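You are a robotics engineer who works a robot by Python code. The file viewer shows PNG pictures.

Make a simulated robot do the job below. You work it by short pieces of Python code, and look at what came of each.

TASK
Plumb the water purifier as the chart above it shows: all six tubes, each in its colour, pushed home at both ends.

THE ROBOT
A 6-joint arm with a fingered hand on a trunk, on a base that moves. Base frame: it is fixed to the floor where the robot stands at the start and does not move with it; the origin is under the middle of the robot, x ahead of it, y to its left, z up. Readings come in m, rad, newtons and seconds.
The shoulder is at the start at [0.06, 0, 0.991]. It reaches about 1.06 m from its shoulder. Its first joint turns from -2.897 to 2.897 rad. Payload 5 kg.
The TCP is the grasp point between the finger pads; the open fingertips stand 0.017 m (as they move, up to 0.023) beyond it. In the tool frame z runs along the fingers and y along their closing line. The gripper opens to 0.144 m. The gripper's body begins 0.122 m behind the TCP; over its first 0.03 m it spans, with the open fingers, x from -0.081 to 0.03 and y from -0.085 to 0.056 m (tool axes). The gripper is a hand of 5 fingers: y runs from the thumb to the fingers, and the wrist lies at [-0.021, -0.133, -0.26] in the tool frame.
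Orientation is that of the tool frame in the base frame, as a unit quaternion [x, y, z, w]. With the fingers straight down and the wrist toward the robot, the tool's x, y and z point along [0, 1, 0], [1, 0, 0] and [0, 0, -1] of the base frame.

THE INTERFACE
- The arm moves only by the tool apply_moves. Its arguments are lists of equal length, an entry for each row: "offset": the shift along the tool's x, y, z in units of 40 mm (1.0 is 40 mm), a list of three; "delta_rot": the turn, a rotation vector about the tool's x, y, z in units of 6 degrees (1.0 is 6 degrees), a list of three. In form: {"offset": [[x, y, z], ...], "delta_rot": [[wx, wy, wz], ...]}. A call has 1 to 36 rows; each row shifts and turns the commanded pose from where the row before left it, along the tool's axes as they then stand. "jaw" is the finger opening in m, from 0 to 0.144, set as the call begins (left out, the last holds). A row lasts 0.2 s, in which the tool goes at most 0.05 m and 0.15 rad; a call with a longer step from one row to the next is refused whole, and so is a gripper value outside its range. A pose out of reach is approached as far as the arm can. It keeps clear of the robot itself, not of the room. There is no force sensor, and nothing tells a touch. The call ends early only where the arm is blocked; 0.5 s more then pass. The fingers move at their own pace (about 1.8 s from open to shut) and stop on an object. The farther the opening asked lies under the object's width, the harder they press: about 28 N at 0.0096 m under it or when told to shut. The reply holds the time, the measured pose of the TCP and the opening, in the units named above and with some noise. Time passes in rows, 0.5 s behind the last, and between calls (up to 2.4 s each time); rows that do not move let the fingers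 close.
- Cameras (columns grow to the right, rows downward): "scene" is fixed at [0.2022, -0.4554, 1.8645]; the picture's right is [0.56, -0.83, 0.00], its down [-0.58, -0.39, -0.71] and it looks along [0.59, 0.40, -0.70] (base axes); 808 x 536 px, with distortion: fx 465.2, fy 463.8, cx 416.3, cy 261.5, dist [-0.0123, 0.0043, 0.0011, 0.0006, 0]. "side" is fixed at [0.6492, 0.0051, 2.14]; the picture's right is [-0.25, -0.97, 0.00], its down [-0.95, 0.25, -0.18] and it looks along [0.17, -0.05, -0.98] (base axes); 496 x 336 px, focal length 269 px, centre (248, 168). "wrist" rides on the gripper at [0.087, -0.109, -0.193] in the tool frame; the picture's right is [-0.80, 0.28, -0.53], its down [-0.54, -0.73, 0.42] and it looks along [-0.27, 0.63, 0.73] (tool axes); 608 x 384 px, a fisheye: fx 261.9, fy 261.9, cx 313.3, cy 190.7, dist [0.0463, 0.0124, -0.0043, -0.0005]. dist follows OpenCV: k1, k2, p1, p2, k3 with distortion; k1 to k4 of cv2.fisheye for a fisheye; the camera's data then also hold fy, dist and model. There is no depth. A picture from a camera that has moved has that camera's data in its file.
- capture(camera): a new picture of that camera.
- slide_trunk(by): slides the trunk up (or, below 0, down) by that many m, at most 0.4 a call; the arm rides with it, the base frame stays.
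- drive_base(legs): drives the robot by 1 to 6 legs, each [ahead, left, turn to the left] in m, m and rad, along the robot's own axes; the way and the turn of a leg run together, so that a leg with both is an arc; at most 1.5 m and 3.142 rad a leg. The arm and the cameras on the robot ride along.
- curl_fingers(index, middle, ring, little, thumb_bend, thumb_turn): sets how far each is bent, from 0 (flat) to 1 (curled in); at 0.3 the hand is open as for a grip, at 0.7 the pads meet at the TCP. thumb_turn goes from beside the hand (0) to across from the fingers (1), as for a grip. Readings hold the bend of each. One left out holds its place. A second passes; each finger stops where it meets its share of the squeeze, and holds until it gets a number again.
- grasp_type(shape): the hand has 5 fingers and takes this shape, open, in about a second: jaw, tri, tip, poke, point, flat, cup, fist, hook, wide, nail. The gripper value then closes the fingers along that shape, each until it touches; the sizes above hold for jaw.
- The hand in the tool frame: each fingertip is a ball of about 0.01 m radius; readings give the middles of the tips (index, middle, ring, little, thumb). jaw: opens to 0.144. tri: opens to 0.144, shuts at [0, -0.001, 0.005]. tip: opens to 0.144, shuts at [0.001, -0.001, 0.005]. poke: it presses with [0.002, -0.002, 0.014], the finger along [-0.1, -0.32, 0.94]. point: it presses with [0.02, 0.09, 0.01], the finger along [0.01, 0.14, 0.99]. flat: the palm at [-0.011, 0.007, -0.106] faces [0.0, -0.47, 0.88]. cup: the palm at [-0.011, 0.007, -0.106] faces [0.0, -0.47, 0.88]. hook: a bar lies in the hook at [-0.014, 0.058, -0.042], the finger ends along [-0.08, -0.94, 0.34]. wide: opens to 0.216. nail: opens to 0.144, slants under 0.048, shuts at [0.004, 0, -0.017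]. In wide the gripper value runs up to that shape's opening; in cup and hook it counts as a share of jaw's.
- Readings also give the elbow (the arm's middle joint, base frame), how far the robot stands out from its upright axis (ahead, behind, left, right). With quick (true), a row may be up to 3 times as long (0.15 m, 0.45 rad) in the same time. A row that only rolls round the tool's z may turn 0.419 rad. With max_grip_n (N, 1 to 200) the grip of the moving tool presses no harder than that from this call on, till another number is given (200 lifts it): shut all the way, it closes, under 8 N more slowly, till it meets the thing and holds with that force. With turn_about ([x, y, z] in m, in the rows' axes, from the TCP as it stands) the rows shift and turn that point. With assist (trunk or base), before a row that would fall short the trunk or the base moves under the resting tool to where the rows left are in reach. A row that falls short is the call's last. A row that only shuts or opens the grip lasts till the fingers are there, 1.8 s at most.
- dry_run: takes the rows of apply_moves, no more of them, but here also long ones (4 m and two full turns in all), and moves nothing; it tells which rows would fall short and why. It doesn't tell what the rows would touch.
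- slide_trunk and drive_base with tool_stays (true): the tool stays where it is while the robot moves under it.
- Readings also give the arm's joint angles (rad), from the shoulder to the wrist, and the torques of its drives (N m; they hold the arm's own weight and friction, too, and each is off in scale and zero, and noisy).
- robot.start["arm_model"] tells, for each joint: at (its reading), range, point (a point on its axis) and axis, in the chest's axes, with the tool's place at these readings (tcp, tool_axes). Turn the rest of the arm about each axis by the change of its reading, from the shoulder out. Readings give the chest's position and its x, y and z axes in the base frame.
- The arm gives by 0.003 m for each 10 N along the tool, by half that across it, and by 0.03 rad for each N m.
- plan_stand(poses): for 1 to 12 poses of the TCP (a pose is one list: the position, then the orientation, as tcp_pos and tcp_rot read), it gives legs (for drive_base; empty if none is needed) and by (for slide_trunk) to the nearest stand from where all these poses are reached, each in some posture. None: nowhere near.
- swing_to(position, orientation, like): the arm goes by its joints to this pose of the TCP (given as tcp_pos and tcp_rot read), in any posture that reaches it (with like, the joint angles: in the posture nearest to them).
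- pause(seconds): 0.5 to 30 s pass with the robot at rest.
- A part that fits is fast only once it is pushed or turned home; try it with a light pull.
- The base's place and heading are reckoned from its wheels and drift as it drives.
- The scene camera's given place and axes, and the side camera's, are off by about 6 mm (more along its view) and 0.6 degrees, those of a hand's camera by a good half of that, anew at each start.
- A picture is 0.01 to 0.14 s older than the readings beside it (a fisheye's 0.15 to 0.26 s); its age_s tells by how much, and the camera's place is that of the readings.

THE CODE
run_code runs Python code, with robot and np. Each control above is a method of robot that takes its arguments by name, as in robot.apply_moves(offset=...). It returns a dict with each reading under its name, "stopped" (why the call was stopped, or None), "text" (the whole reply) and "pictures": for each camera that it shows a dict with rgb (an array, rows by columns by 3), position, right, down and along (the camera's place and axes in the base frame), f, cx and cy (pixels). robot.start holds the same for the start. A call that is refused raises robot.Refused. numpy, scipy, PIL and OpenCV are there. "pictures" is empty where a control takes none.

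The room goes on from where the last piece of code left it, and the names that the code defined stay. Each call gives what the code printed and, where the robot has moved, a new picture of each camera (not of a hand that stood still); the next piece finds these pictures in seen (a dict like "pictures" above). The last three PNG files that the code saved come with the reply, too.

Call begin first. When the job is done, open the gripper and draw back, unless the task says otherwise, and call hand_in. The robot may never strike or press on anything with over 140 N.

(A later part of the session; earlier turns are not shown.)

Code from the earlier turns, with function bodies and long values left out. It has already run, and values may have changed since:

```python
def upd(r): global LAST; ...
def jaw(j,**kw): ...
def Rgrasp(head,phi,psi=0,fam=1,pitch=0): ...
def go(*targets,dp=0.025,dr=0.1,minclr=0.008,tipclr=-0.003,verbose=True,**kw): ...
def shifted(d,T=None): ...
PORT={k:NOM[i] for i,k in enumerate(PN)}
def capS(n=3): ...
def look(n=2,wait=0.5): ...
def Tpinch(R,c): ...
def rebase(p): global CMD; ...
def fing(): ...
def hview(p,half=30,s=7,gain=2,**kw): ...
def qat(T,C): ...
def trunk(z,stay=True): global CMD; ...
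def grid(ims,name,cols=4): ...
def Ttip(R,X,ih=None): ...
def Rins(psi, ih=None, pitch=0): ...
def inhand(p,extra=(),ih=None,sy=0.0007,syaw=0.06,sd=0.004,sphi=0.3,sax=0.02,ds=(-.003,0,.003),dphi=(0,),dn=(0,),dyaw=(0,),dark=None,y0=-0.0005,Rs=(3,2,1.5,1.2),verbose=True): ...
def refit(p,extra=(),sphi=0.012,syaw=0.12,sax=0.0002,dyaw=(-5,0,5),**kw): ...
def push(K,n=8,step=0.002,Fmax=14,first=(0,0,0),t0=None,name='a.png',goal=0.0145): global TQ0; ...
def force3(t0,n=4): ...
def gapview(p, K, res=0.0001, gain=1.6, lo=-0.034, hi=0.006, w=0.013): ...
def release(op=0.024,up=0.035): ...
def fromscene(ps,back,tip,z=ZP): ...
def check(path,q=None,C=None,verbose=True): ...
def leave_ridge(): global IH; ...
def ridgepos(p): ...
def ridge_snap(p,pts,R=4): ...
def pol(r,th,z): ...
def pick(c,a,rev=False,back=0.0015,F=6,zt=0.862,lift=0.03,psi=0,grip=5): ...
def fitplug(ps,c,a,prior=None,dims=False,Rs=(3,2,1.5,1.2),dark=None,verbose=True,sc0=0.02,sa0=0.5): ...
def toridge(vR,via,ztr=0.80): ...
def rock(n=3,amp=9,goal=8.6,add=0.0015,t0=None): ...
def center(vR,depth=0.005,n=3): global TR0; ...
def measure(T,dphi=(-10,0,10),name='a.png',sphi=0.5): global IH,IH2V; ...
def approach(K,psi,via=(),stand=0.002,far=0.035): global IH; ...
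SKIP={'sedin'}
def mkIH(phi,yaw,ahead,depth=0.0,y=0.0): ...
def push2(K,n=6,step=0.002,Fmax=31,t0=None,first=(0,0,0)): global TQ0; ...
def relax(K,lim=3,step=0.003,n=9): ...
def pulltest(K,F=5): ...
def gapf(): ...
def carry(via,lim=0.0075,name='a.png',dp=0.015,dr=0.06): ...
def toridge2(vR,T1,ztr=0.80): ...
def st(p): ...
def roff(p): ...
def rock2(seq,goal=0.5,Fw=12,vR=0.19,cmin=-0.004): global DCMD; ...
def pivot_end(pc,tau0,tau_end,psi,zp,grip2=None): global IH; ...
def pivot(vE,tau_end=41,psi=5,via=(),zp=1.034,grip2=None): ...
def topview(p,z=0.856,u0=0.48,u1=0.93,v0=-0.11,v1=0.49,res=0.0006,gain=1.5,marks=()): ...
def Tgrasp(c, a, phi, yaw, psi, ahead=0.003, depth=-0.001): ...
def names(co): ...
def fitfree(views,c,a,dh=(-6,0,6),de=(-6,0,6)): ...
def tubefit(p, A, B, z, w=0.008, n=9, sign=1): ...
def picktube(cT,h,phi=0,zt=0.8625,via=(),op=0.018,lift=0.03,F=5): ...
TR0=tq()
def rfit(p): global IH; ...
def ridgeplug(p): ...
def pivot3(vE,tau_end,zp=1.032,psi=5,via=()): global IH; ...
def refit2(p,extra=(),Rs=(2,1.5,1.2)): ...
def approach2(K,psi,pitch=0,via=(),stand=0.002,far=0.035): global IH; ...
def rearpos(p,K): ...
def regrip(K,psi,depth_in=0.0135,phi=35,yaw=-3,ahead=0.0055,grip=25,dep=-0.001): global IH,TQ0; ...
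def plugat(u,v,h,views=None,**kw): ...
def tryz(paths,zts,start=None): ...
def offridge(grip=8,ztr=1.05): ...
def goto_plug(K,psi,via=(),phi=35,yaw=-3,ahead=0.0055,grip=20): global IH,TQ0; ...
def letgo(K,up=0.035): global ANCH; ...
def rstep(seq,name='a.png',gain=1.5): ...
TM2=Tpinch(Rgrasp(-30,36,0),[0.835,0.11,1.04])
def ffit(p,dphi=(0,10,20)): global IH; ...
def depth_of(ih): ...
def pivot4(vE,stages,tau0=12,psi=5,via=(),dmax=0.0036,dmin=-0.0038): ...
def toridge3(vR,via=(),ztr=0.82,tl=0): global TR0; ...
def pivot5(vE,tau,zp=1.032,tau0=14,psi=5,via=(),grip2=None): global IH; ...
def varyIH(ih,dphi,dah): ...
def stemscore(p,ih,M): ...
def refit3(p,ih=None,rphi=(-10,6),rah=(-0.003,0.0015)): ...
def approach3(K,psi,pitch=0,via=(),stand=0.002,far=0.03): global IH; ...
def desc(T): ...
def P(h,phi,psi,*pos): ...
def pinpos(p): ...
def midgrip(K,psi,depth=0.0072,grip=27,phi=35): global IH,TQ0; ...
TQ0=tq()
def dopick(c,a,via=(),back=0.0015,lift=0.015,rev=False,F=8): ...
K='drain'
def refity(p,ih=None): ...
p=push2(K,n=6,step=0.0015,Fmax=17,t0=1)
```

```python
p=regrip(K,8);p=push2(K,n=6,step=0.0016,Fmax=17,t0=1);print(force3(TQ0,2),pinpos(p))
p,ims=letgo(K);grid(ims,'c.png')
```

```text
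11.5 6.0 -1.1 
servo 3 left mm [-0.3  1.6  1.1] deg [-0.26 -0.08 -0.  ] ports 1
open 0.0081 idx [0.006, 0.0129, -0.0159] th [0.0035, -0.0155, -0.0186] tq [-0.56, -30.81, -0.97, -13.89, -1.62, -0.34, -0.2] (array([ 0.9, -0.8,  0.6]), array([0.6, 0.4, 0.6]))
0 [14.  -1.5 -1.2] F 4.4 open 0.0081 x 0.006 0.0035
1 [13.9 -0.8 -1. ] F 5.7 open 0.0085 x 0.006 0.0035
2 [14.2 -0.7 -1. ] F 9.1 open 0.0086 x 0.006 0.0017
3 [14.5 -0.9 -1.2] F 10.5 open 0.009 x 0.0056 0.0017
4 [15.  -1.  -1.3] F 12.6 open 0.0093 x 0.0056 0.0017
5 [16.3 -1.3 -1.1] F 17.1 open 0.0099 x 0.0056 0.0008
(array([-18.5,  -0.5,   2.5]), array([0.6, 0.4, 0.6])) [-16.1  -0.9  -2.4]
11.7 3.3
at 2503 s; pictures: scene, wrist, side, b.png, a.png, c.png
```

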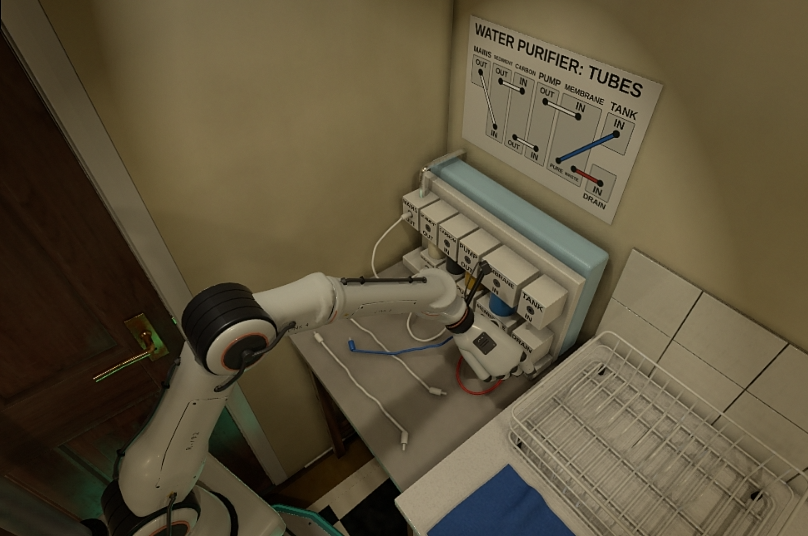

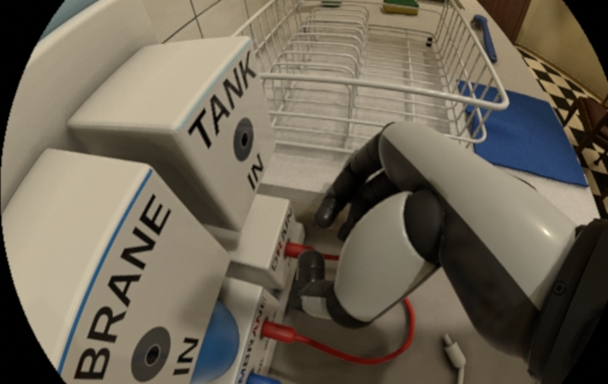

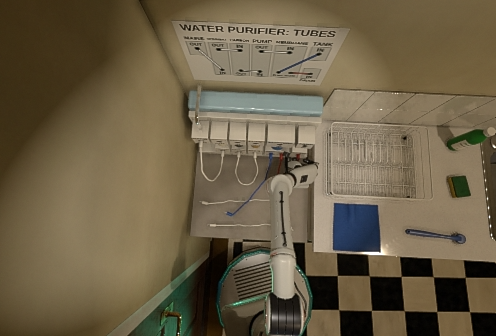

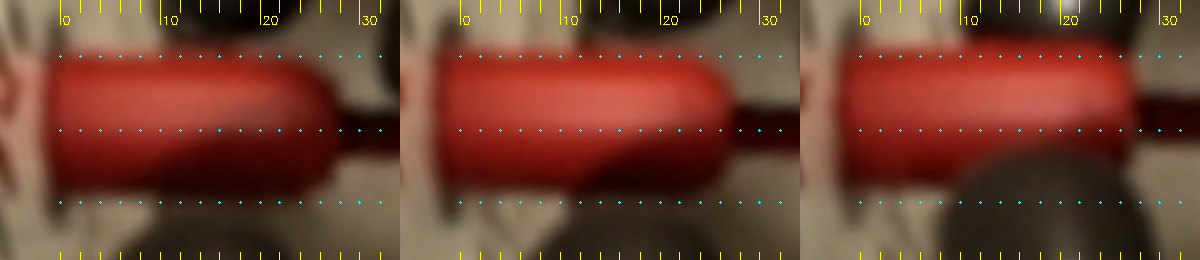

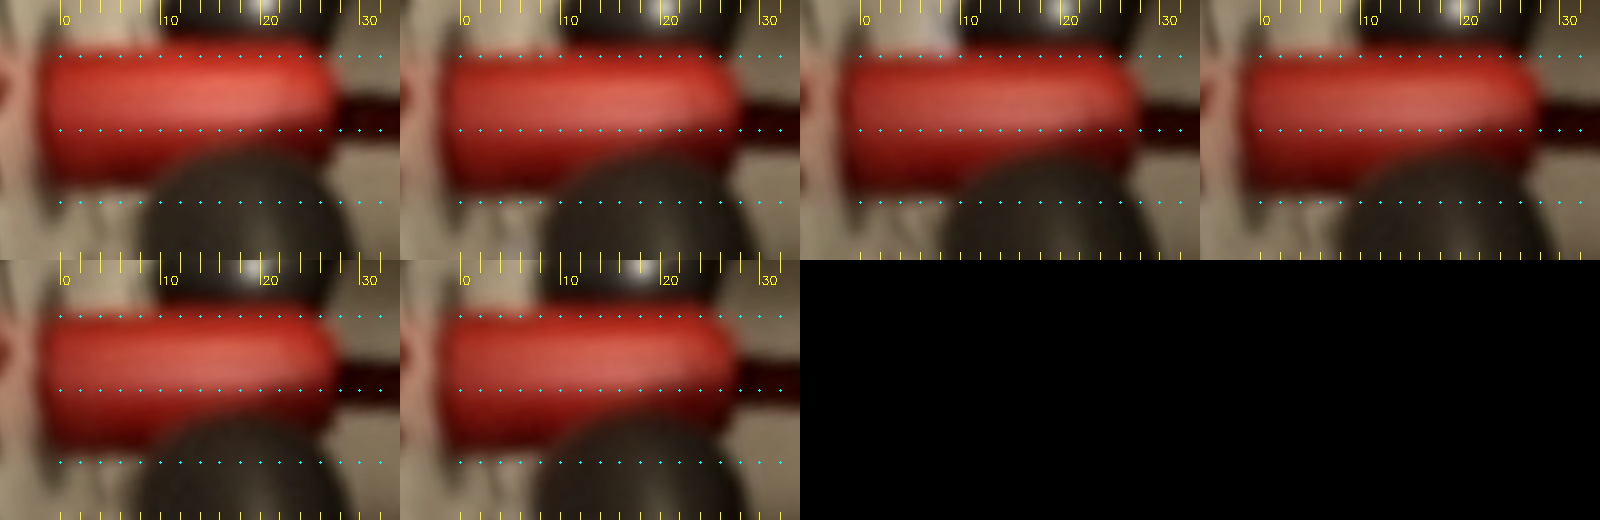

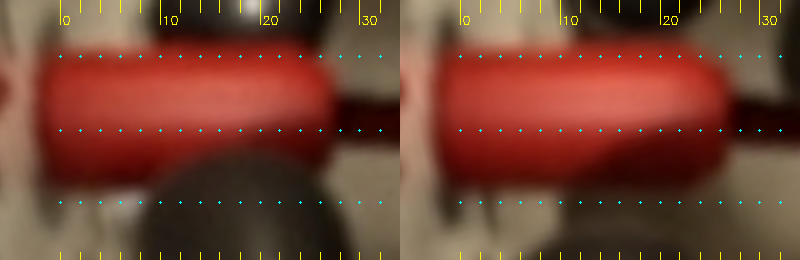

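```python
T1=shifted([-0.04,0.01,0.05]);T2=P(15,20,5,0.77,0.24,1.15)
go(T1,T2,dp=0.02,dr=0.08,verbose=False);p=look(2);rebase(p);ps=capS(6)
grid([topview(ps)],'a.png');c,a=plugat(0.63,0.297,70,views=[ps,p])
```

```text
fit c [628.  297.5 857.8] head 69.5 elev -0.0 score 86.8
at 2509 s; pictures: scene, wrist, side, a.png
```

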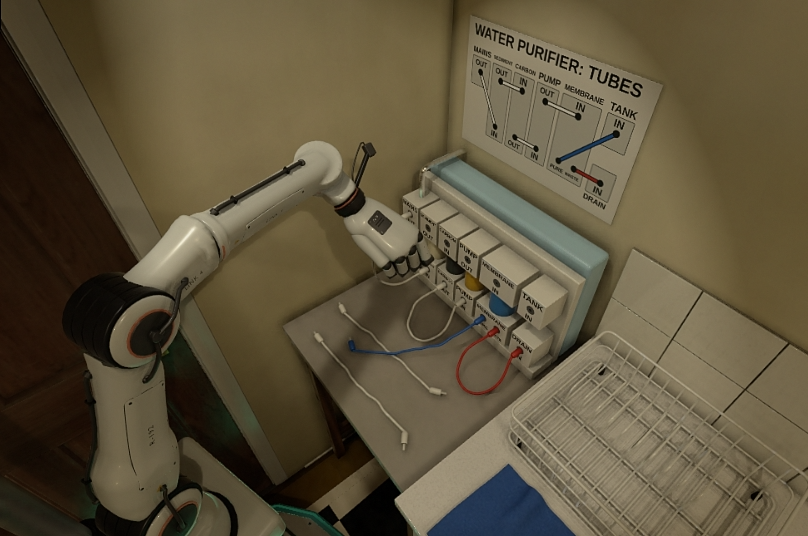

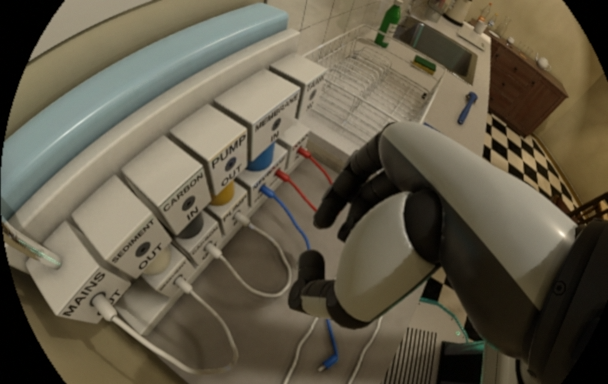

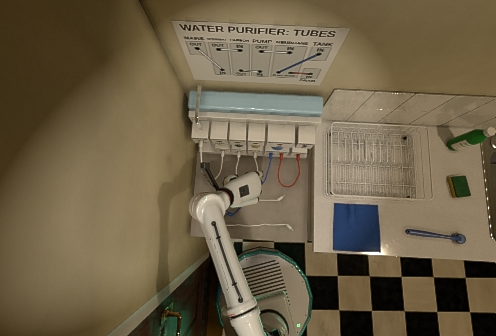

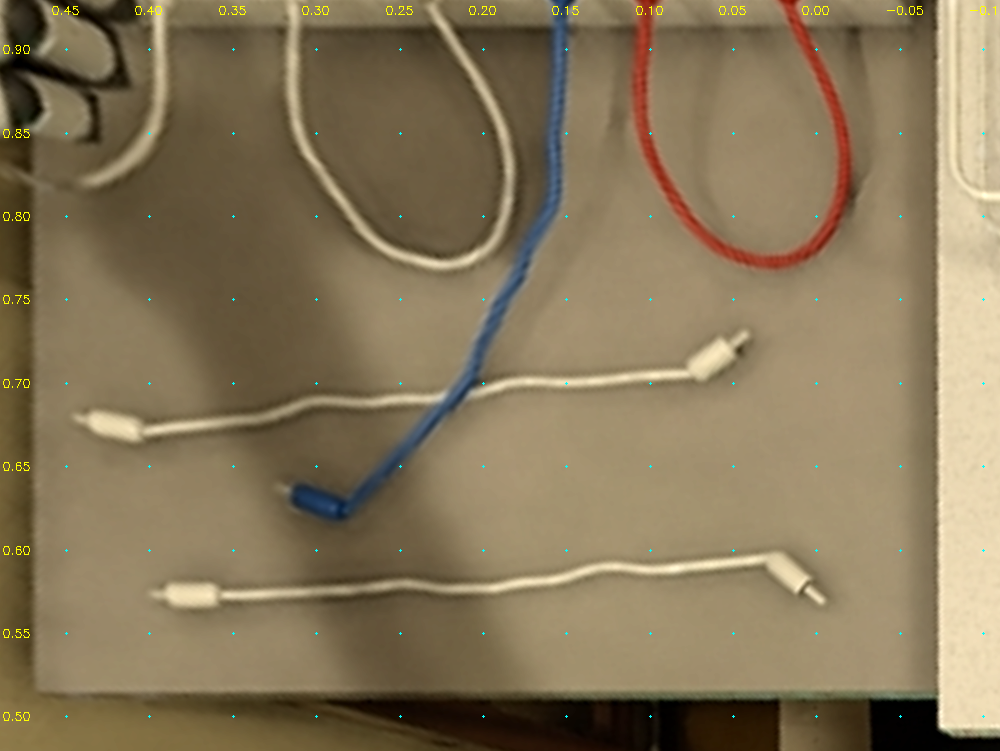

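```python
trunk(0.96);pre=[P(50,5,0,0.66,0.28,1.02)]
p,c,a=dopick(c,a,via=pre,back=0.002,lift=0.008,F=8.5);print('gap %.1f'%gapf());ANCH=PORT['pure']-[0.027,0,0]
```

```text
trunk 0.9633 [0.77  0.243 1.132] [-0.133, 0.278, 0.0, 1.175, -1.176, 1.799, 1.307]
at [0.6276 0.2885 0.8951] err mm/deg [ 1.1 -3.7  0.1] [-0.25 -0.07  0.37] open 0.026
fit c [628.  296.9 857.8] head 66.4 elev 0.0 score 23.1
ports 2 diff [-0.  -0.5 -0. ]
servo 1 left mm [-0.9  0.2 -0.4] deg [ 0.13  0.08 -0.38] ports 2
down 8 F 9.0 seen [ 1.6  1.5 -0.8]
shut open 0.0129 idx [0.0051, 0.0149, -0.0178] th [0.0034, -0.0174, -0.0185] tq [-1.31, -13.75, -0.63, -9.23, -0.4, -0.15, -0.25]
held? open 0.0110 idx [0.0048, 0.0148, -0.0177] th [0.0034, -0.0165, -0.0183] tq [-0.15, -18.38, -1.23, -14.93, -1.58, -0.51, 0.09]
gap 11.3
at 2534 s; pictures: scene, wrist, side, b.png, a.png
```

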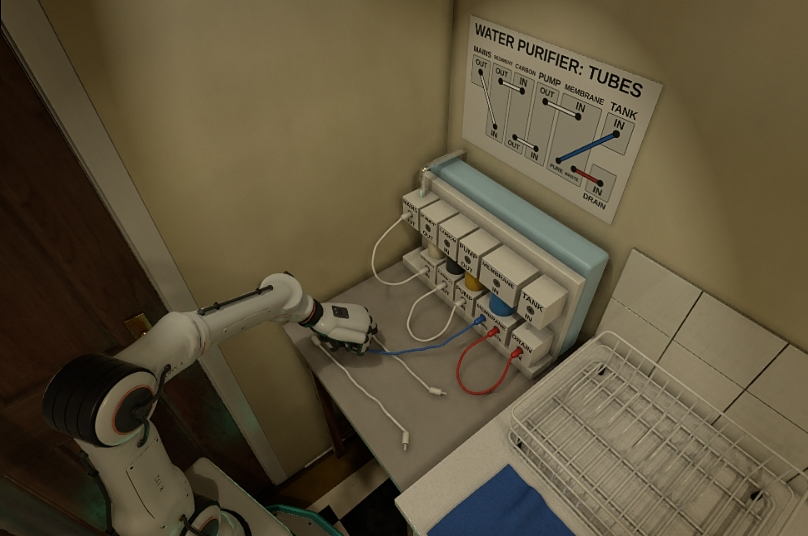

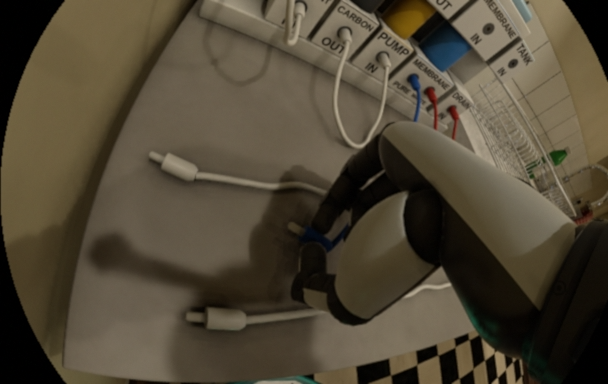

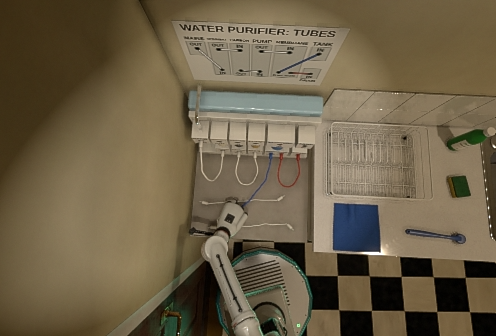

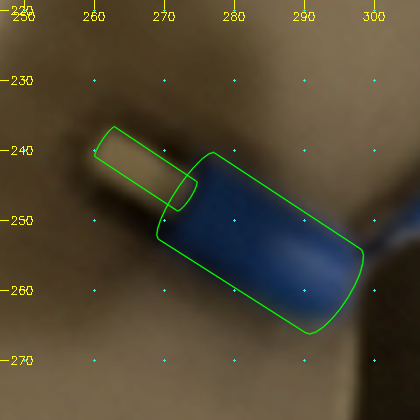

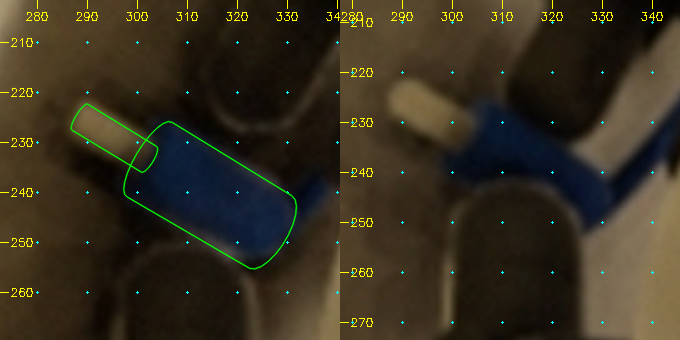

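```python
via=[P(73,10,0,0.645,0.285,0.93),P(85,18,-10,0.69,0.28,1.02),P(90,18,-20,0.76,0.275,1.10)]
via2=[P(90,14,-30,0.835,0.275,1.15)]
ok=carry(via,lim=0.007,dp=0.012,dr=0.05,name='c.png');print(ok)
if ok:
    p=toridge3(0.275,via2,ztr=0.80,tl=0)
    IH=mkIH(0,0,0.001,0.004);grid([rfit(p),hview(p,30,5,gain=1.5)],'b.png');print(ridgepos(p))
    p=rstep([(0,12.5,0.275),(0,9.5,0.275),(0,7.8,0.275)]);print(force3(TR0,2))
```

```text
open 0.0110 gap 11.3 [0.645 0.284 0.913]
open 0.0110 gap 11.3 [0.694 0.282 1.003]
open 0.0110 gap 11.3 [0.766 0.277 1.084]
True
trunk 0.8006 [0.767 0.276 1.083] [0.112, -0.054, 0.0, 1.456, -0.087, 0.822, -0.017]
servo 1 left mm [-0.  -0.4 -0.5] deg [-0.   -0.23 -0.42] ports 3
open 0.0110 idx [0.0048, 0.0148, -0.0177] th [0.0034, -0.0165, -0.0183] tq [-0.43, -26.74, -0.32, -18.37, -0.85, -2.95, 0.1] 11.3
in hand c [  3.3  -0.2 -12.4] phi -5.9 yaw -1.6 depth 4.6 ahead -0.7 score 30.9
(18.4, 0.4)
tilt 0 cmd 12.5: d 12.8 lat 0.3 v 274.4 open 11.0 gap 10.1 | in hand c [  3.2   0.5 -11.6] phi -7.7 yaw -3.3 depth 5.3 ahead -1.1 score 30.8
tilt 0 cmd 9.5: d 11.7 lat 0.5 v 274.5 open 11.4 gap 10.1 | in hand c [  2.9   0.4 -12.7] phi -4.9 yaw -2.4 depth 4.2 ahead -1.0 score 27.4
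tilt 0 cmd 7.8: d 10.4 lat 0.8 v 274.8 open 11.7 gap 10.1 | in hand c [  2.9   0.3 -14.3] phi -5.7 yaw -3.2 depth 2.6 ahead -0.9 score 26.5
(array([-2.4, -0. ,  3.6]), array([0.7, 0.3, 0.3]))
at 2554 s; pictures: scene, wrist, side, c.png, b.png, a.png
```

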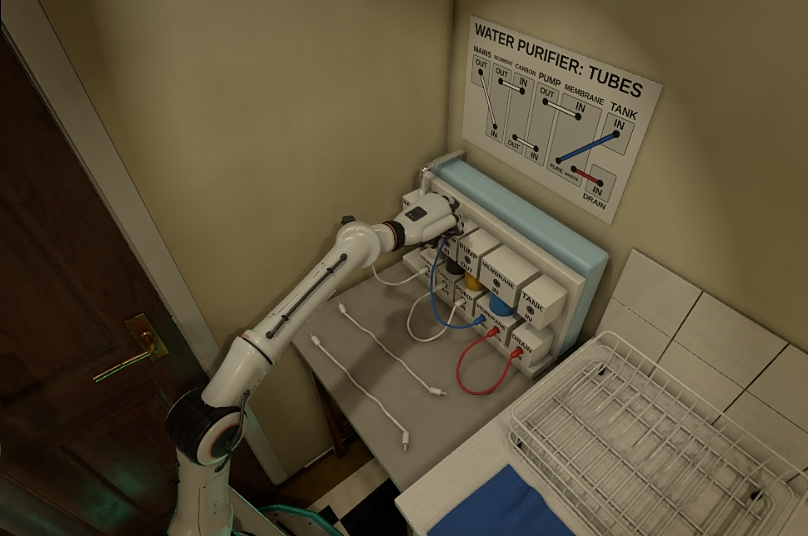

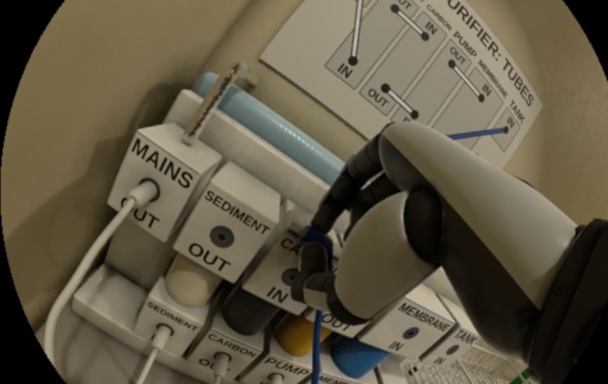

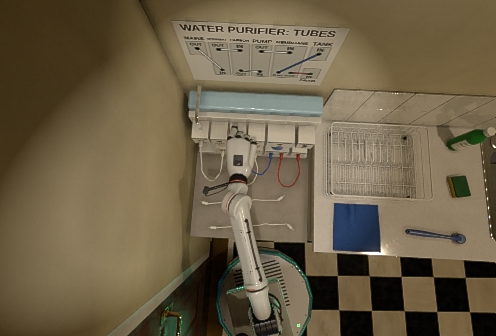

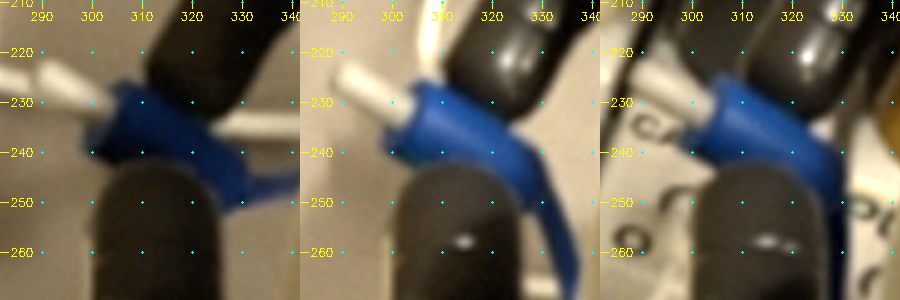

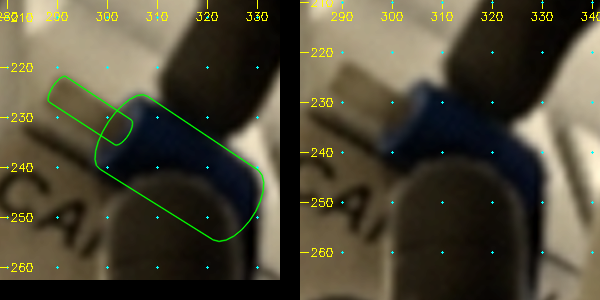

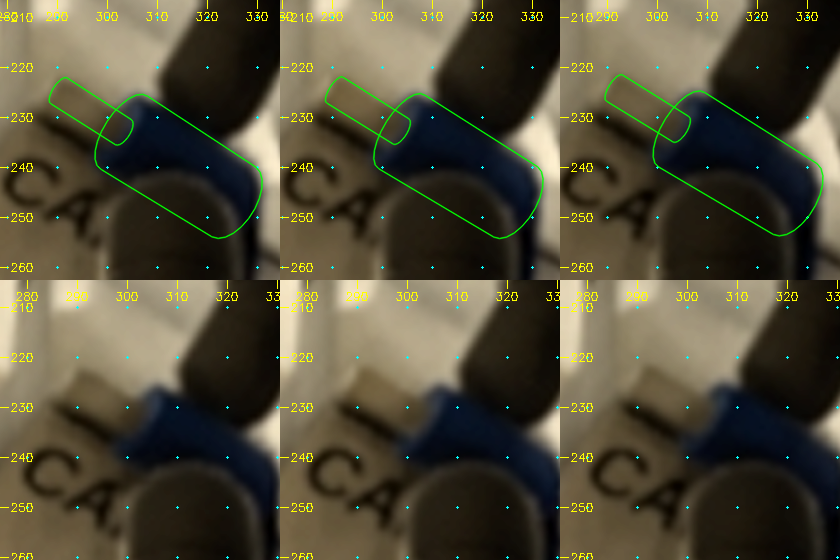

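```python
IH=mkIH(5,0,0.0,0.002)
p=rstep([(8,7,0.274),(15,6.3,0.2735)]);print(force3(TR0,2),fing())
```

```text
tilt 8 cmd 7.0: d 7.9 lat 0.4 v 274.3 open 11.8 gap 10.8 | in hand c [  3.2   0.3 -17.2] phi -3.5 yaw -3.9 depth -0.2 ahead -0.3 score 23.4
tilt 15 cmd 6.3: d 5.9 lat -0.2 v 273.3 open 10.5 gap 8.3 | in hand c [  4.1   0.  -19.3] phi 10.4 yaw -4.4 depth -2.4 ahead 0.2 score 30.3
deep enough
(array([-1.1, -2.6,  2.4]), array([0.7, 0.4, 0.3])) open 0.0105 idx [0.0047, 0.0135, -0.0179] th [0.0032, -0.0148, -0.0198] tq [-0.46, -24.81, -0.96, -15.94, 0.18, -2.51, 0.09]
at 2558 s; pictures: scene, wrist, side, a.png
```

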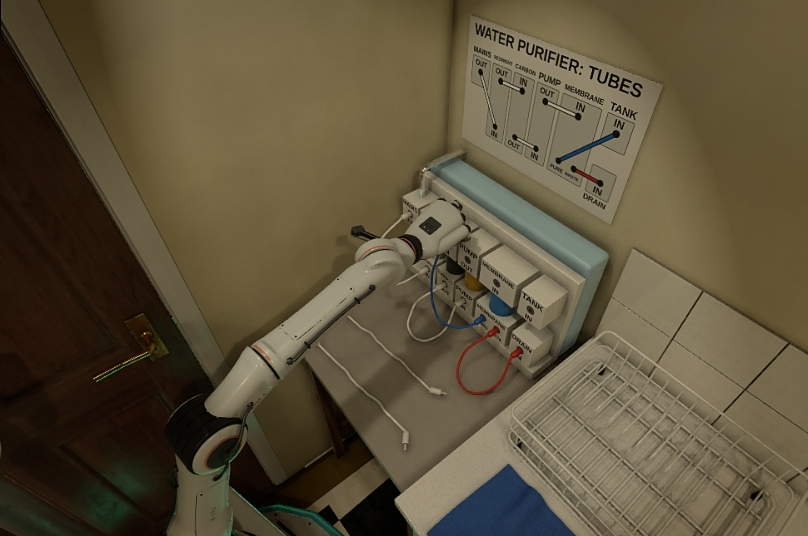

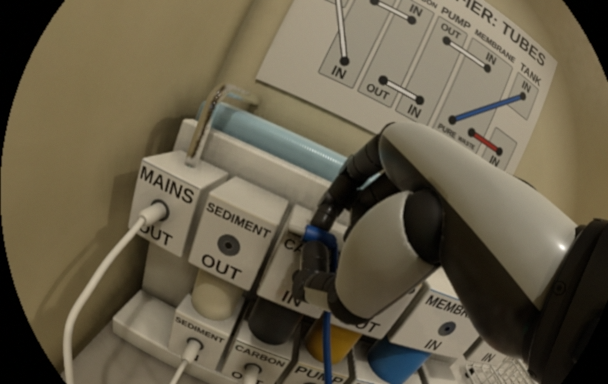

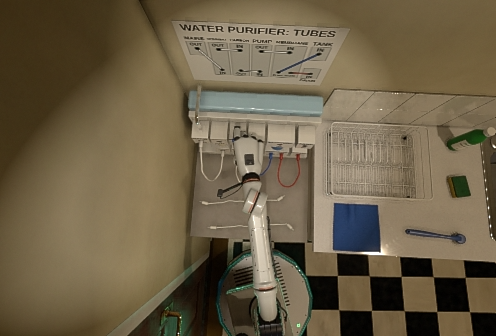

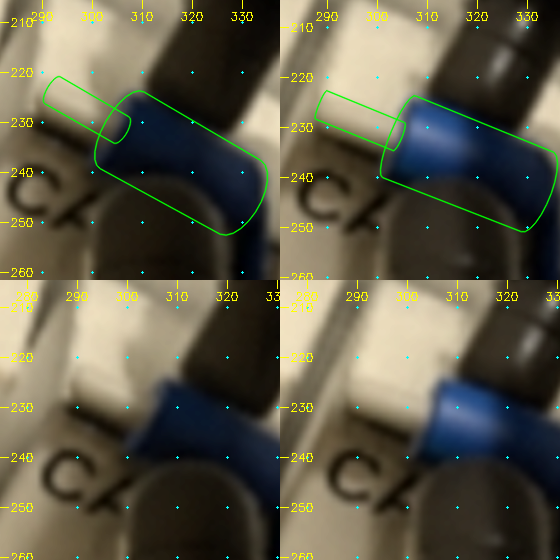

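```python
offridge(grip=7)
via=[P(75,25,-22,0.845,0.23,1.15)];ok=carry(via,lim=0.004,name='c.png')
```

```text
open 0.0076 idx [0.0052, 0.0133, -0.0167] th [0.0032, -0.0154, -0.0183] tq [-0.49, -25.13, -1.11, -17.47, 0.36, -3.2, 0.12] 8.7
in hand c [  4.2  -0.4 -19.1] phi 10.4 yaw -1.1 depth -2.1 ahead 0.3 score 32.3
open 0.0076 gap 8.7 [0.853 0.232 1.135]
at 2563 s; pictures: scene, wrist, side, b.png, c.png
```

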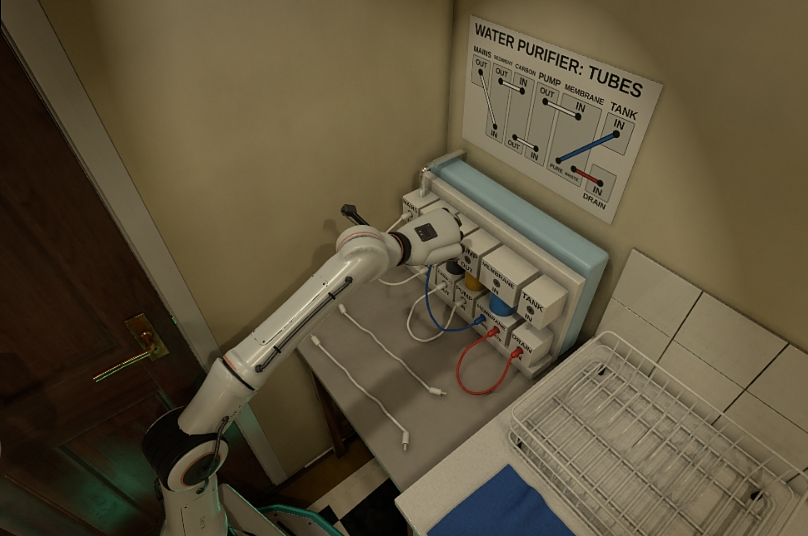

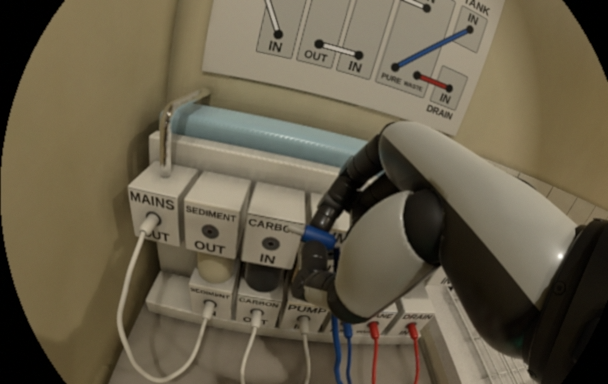

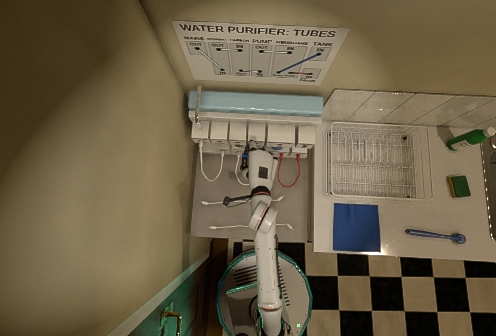

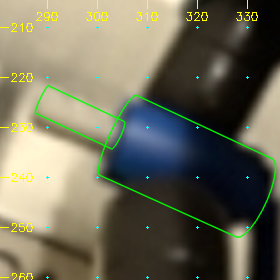

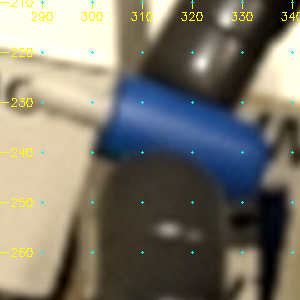

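```python
trunk(0.95);via=[P(40,30,-5,0.80,0.18,1.11),P(0,34,0,0.80,0.13,1.07)];ok=carry(via,lim=0.004,name='b.png')
if ok:
    IH=mkIH(10,-1,0.0003,-0.0015,0.0);p=measure(TM2)
R=Rins(5,ih=mkIH(30,0,0.001,0),pitch=0);ih_=mkIH(30,0,0.001,0)
tryz([P(-15,33,5,0.845,0.04,1.07),Ttip(R,PORT['tank']-[0.03,0,0],ih_),Ttip(R,PORT['tank']+[0.012,0,0],ih_)],(1.0,1.07,1.12))
```

```text
trunk 0.9478 [0.851 0.232 1.134] [0.162, 0.061, 0.0, 1.613, -0.143, 0.415, 0.387]
open 0.0076 gap 8.7 [0.805 0.182 1.094]
open 0.0069 gap 7.0 [0.807 0.13  1.054]
open 0.0068 idx [0.0051, 0.0121, -0.0164] th [0.0032, -0.0152, -0.0173] tq [-0.68, -31.19, -1.16, -14.05, -2.79, -1.45, 0.02] ports 3
in hand c [  3.8   0.2 -17.4] phi 10.2 yaw -4.5 depth -0.4 ahead 0.2 score 71.1
1.0 slide err 0.0000 {'err': 0.0, 'margin': 0.9, 'maxdq': 0.09, 'minq6': 1.21, 'q': array([ 0.28,  0.47,  1.23, -1.03,  1.26,  1.66]), 'tips': (0.0057, 'itip', 'pur', 12), 'body': (0.0072, 'iDIP', 'pur', 12)}
1.07 slide err 0.0000 {'err': 0.0, 'margin': 0.73, 'maxdq': 0.09, 'minq6': 1.07, 'q': array([ 0.28,  0.49,  1.37, -1.04,  1.11,  1.83]), 'tips': (0.0057, 'itip', 'pur', 12), 'body': (0.0072, 'iDIP', 'pur', 12)}
1.12 slide err 0.0000 {'err': 0.0, 'margin': 0.62, 'maxdq': 0.09, 'minq6': 0.98, 'q': array([ 0.28,  0.53,  1.43, -1.07,  1.02,  1.96]), 'tips': (0.0057, 'itip', 'pur', 12), 'body': (0.0072, 'iDIP', 'pur', 12)}
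at 2575 s; pictures: scene, wrist, side, b.png, a.png
```

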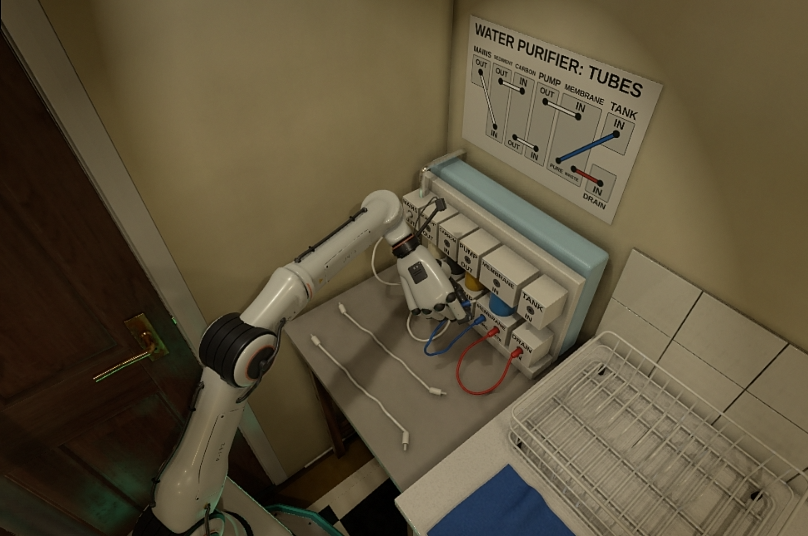

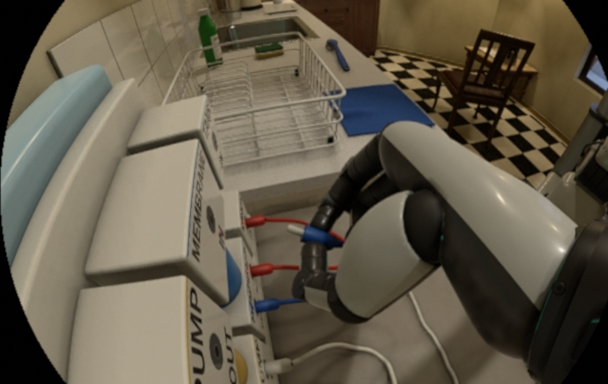

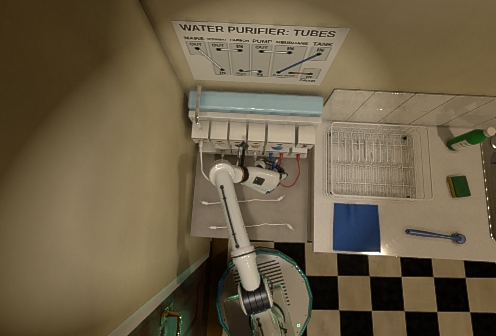

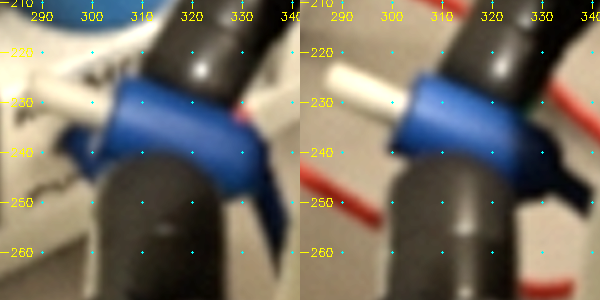

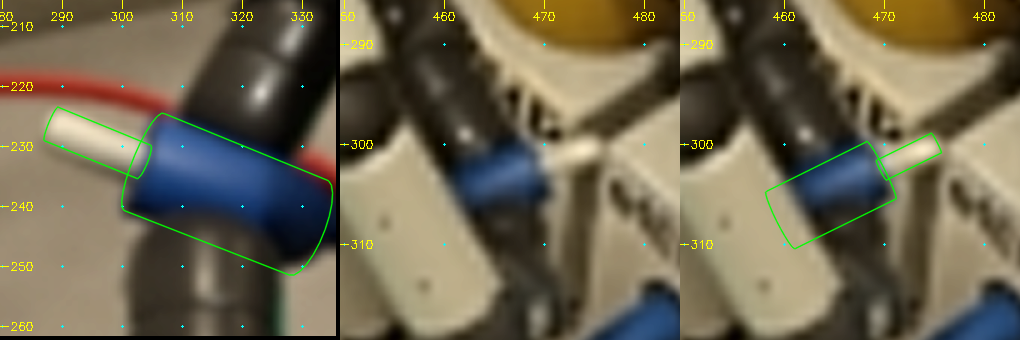

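```python
trunk(1.07)
pivot5(0.125,41,via=[Tpinch(Rgrasp(-10,20,3),[0.845,0.12,1.03])],grip2=10)
p=measure(TM2)
```

```text
trunk 1.0707 [0.842 0.106 1.025] [-0.028, 0.661, 0.0, 1.257, -1.412, 1.799, 2.276]
servo 0 left mm [-0.5  0.1 -0.8] deg [0.01 0.09 0.03] ports 1
pinch [0.8957 0.127  1.0311] open 6.1 gap 6.1
open 0.0054 idx [0.0054, 0.0125, -0.0169] th [0.0038, -0.0133, -0.0185] tq [-0.47, -32.03, -0.89, -13.33, -2.66, -0.43, -0.08] ports 3
in hand c [  3.8   1.4 -17.6] phi 32.8 yaw -4.4 depth -0.7 ahead -0.2 score 63.8
at 2594 s; pictures: scene, wrist, side, b.png, a.png
```

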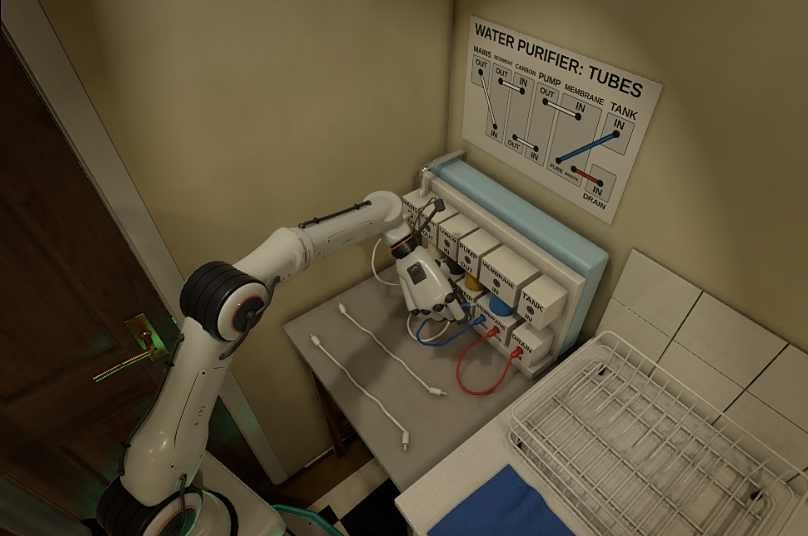

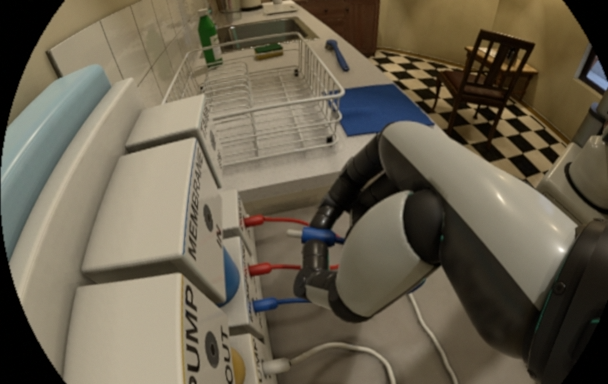

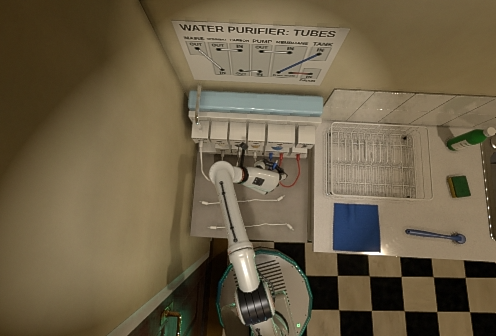

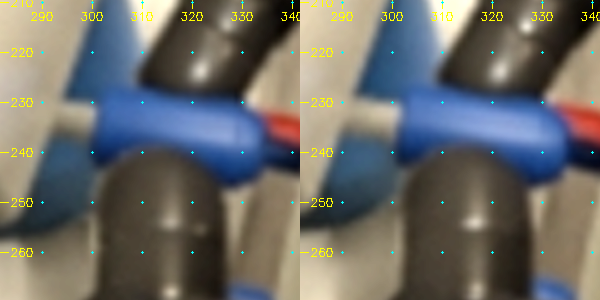

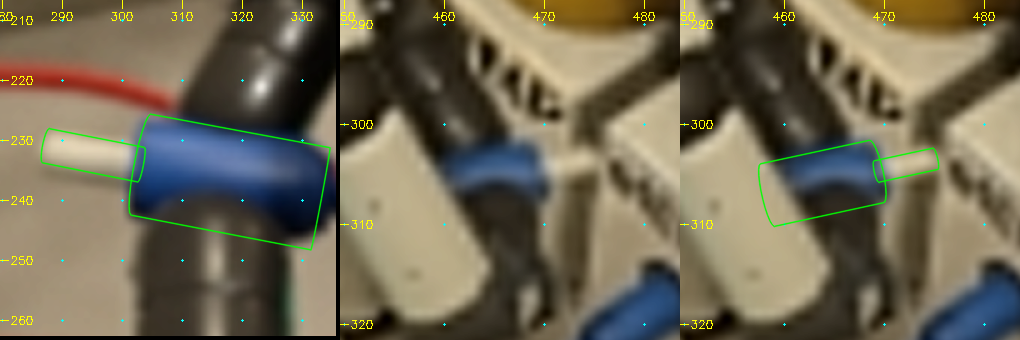

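```python
K='tank'
p=approach3(K,8,pitch=0,via=[P(-15,33,5,0.84,0.04,1.07)])
```

```text
{'err': np.float64(0.0), 'margin': np.float64(0.73), 'maxdq': np.float64(0.14), 'minq6': np.float64(1.09), 'q': array([ 0.28,  0.5 ,  1.36, -1.03,  1.13,  1.92]), 'tips': (0.0062, 'ttip', 'pur', 7), 'body': (0.009, 'tIP', 'pur', 7)}
tether 0.192
stem fit dphi 0.5 dahead -0.0 score 157
servo 0 left mm [ 0.1 -0.3 -0.7] deg [0.28 0.23 0.2 ] ports 2
stem fit dphi -1.0 dahead 0.9 score 134
servo 1 left mm [ 0.3  0.  -0.6] deg [0.22 0.21 0.17] ports 1
locate [('memin', 0.97)] corr mm [1.4 0.4 0.1] deg [-0.01  0.03 -0.02] res [0.1]
tip-port [-2.3  0.   0.6] pitch 1.2 open 0.0054 idx [0.0054, 0.0125, -0.0169] th [0.0024, -0.0128, -0.0185] tq [-0.54, -29.54, -0.82, -15.79, -2.08, -1.11, -0.07]
at 2601 s; pictures: scene, wrist, side, a.png, b.png
```

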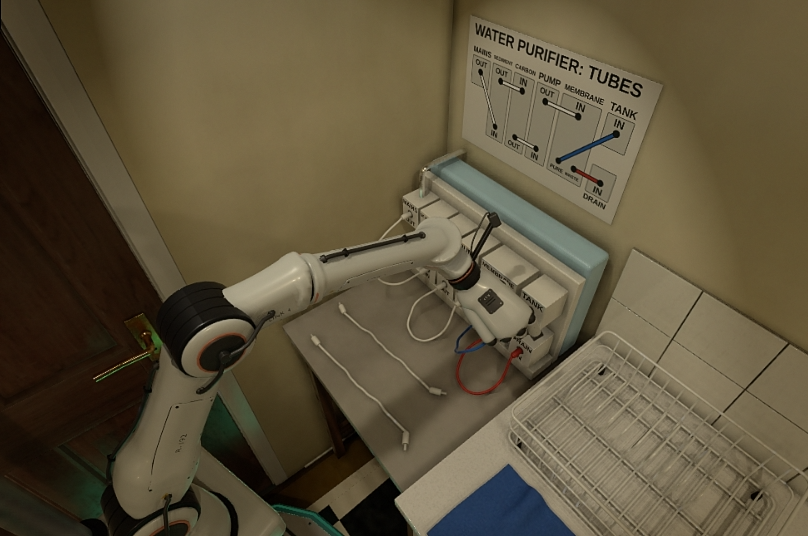

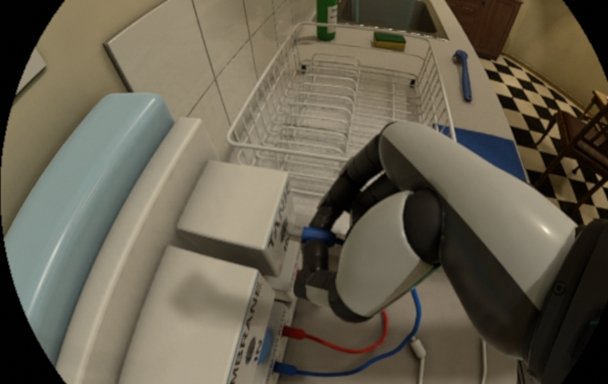

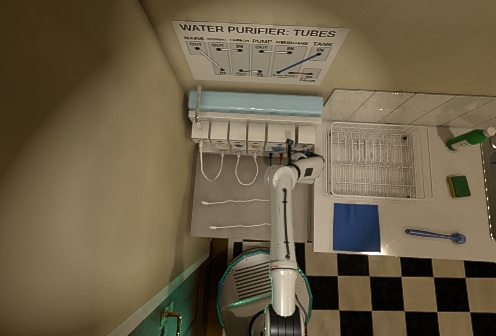

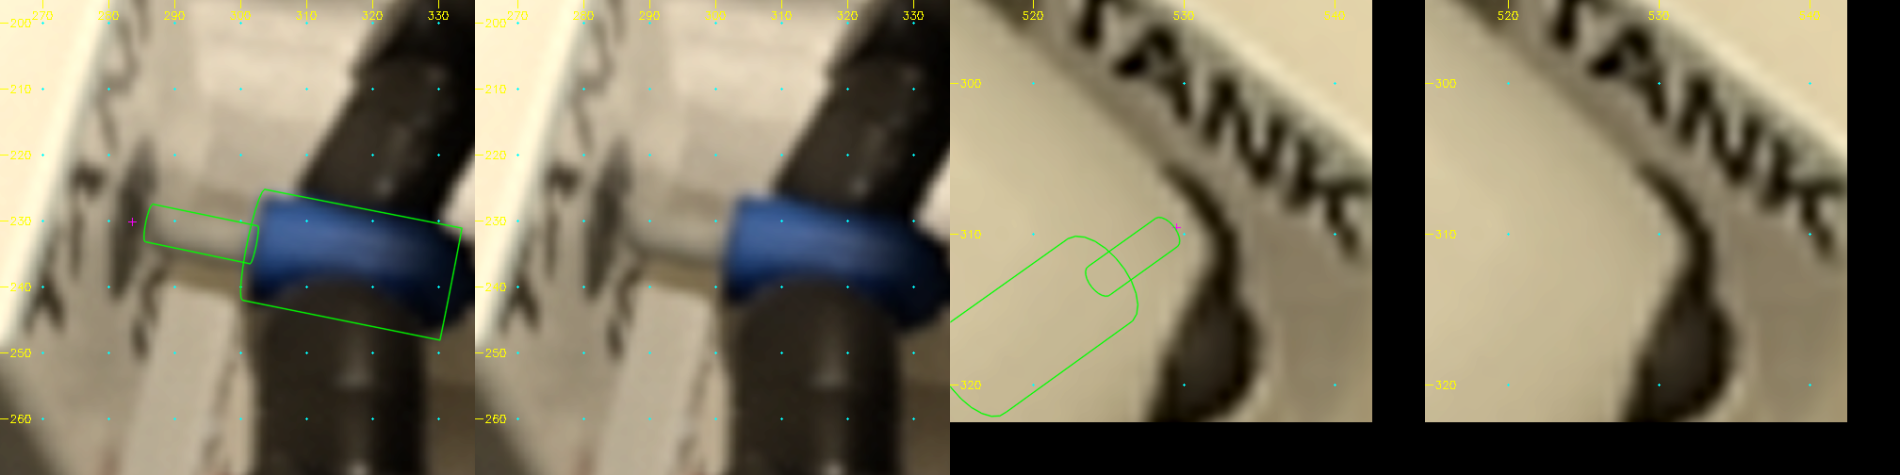

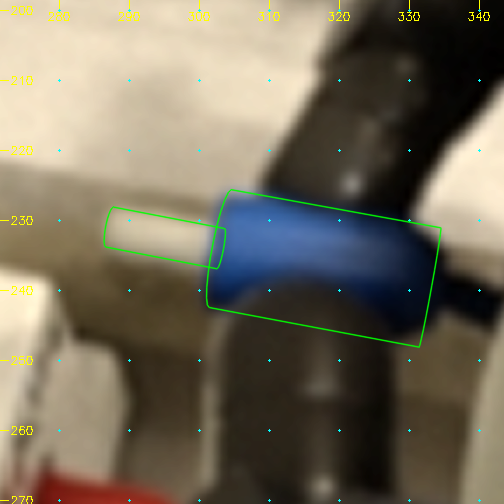

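```python
rebase(p);SKIP.add(K);p=push2(K,n=5,step=0.0016,Fmax=4,first=(0,-0.0006,0));print(force3(TQ0,2),pinpos(p))
```

```text
0 [-0.5 -0.7  0.1] F 0.4 open 0.0054 x 0.0054 0.0024
1 [ 1.2 -1.3 -1.2] F 0.5 open 0.0054 x 0.0054 0.0024
2 [ 2.9 -1.2 -0.8] F 1.3 open 0.0052 x 0.0054 0.0041
3 [ 4.2 -1.4  0.2] F 2.3 open 0.0056 x 0.0051 0.0017
4 [ 5.9 -2.  -0.1] F 2.7 open 0.0056 x 0.0051 0.0017
(array([-1.6, -0.7, -1.1]), array([0.5, 0.4, 0.5])) [-21.6   0.2  -1.1]
at 2615 s; pictures: scene, wrist, side, a.png
```

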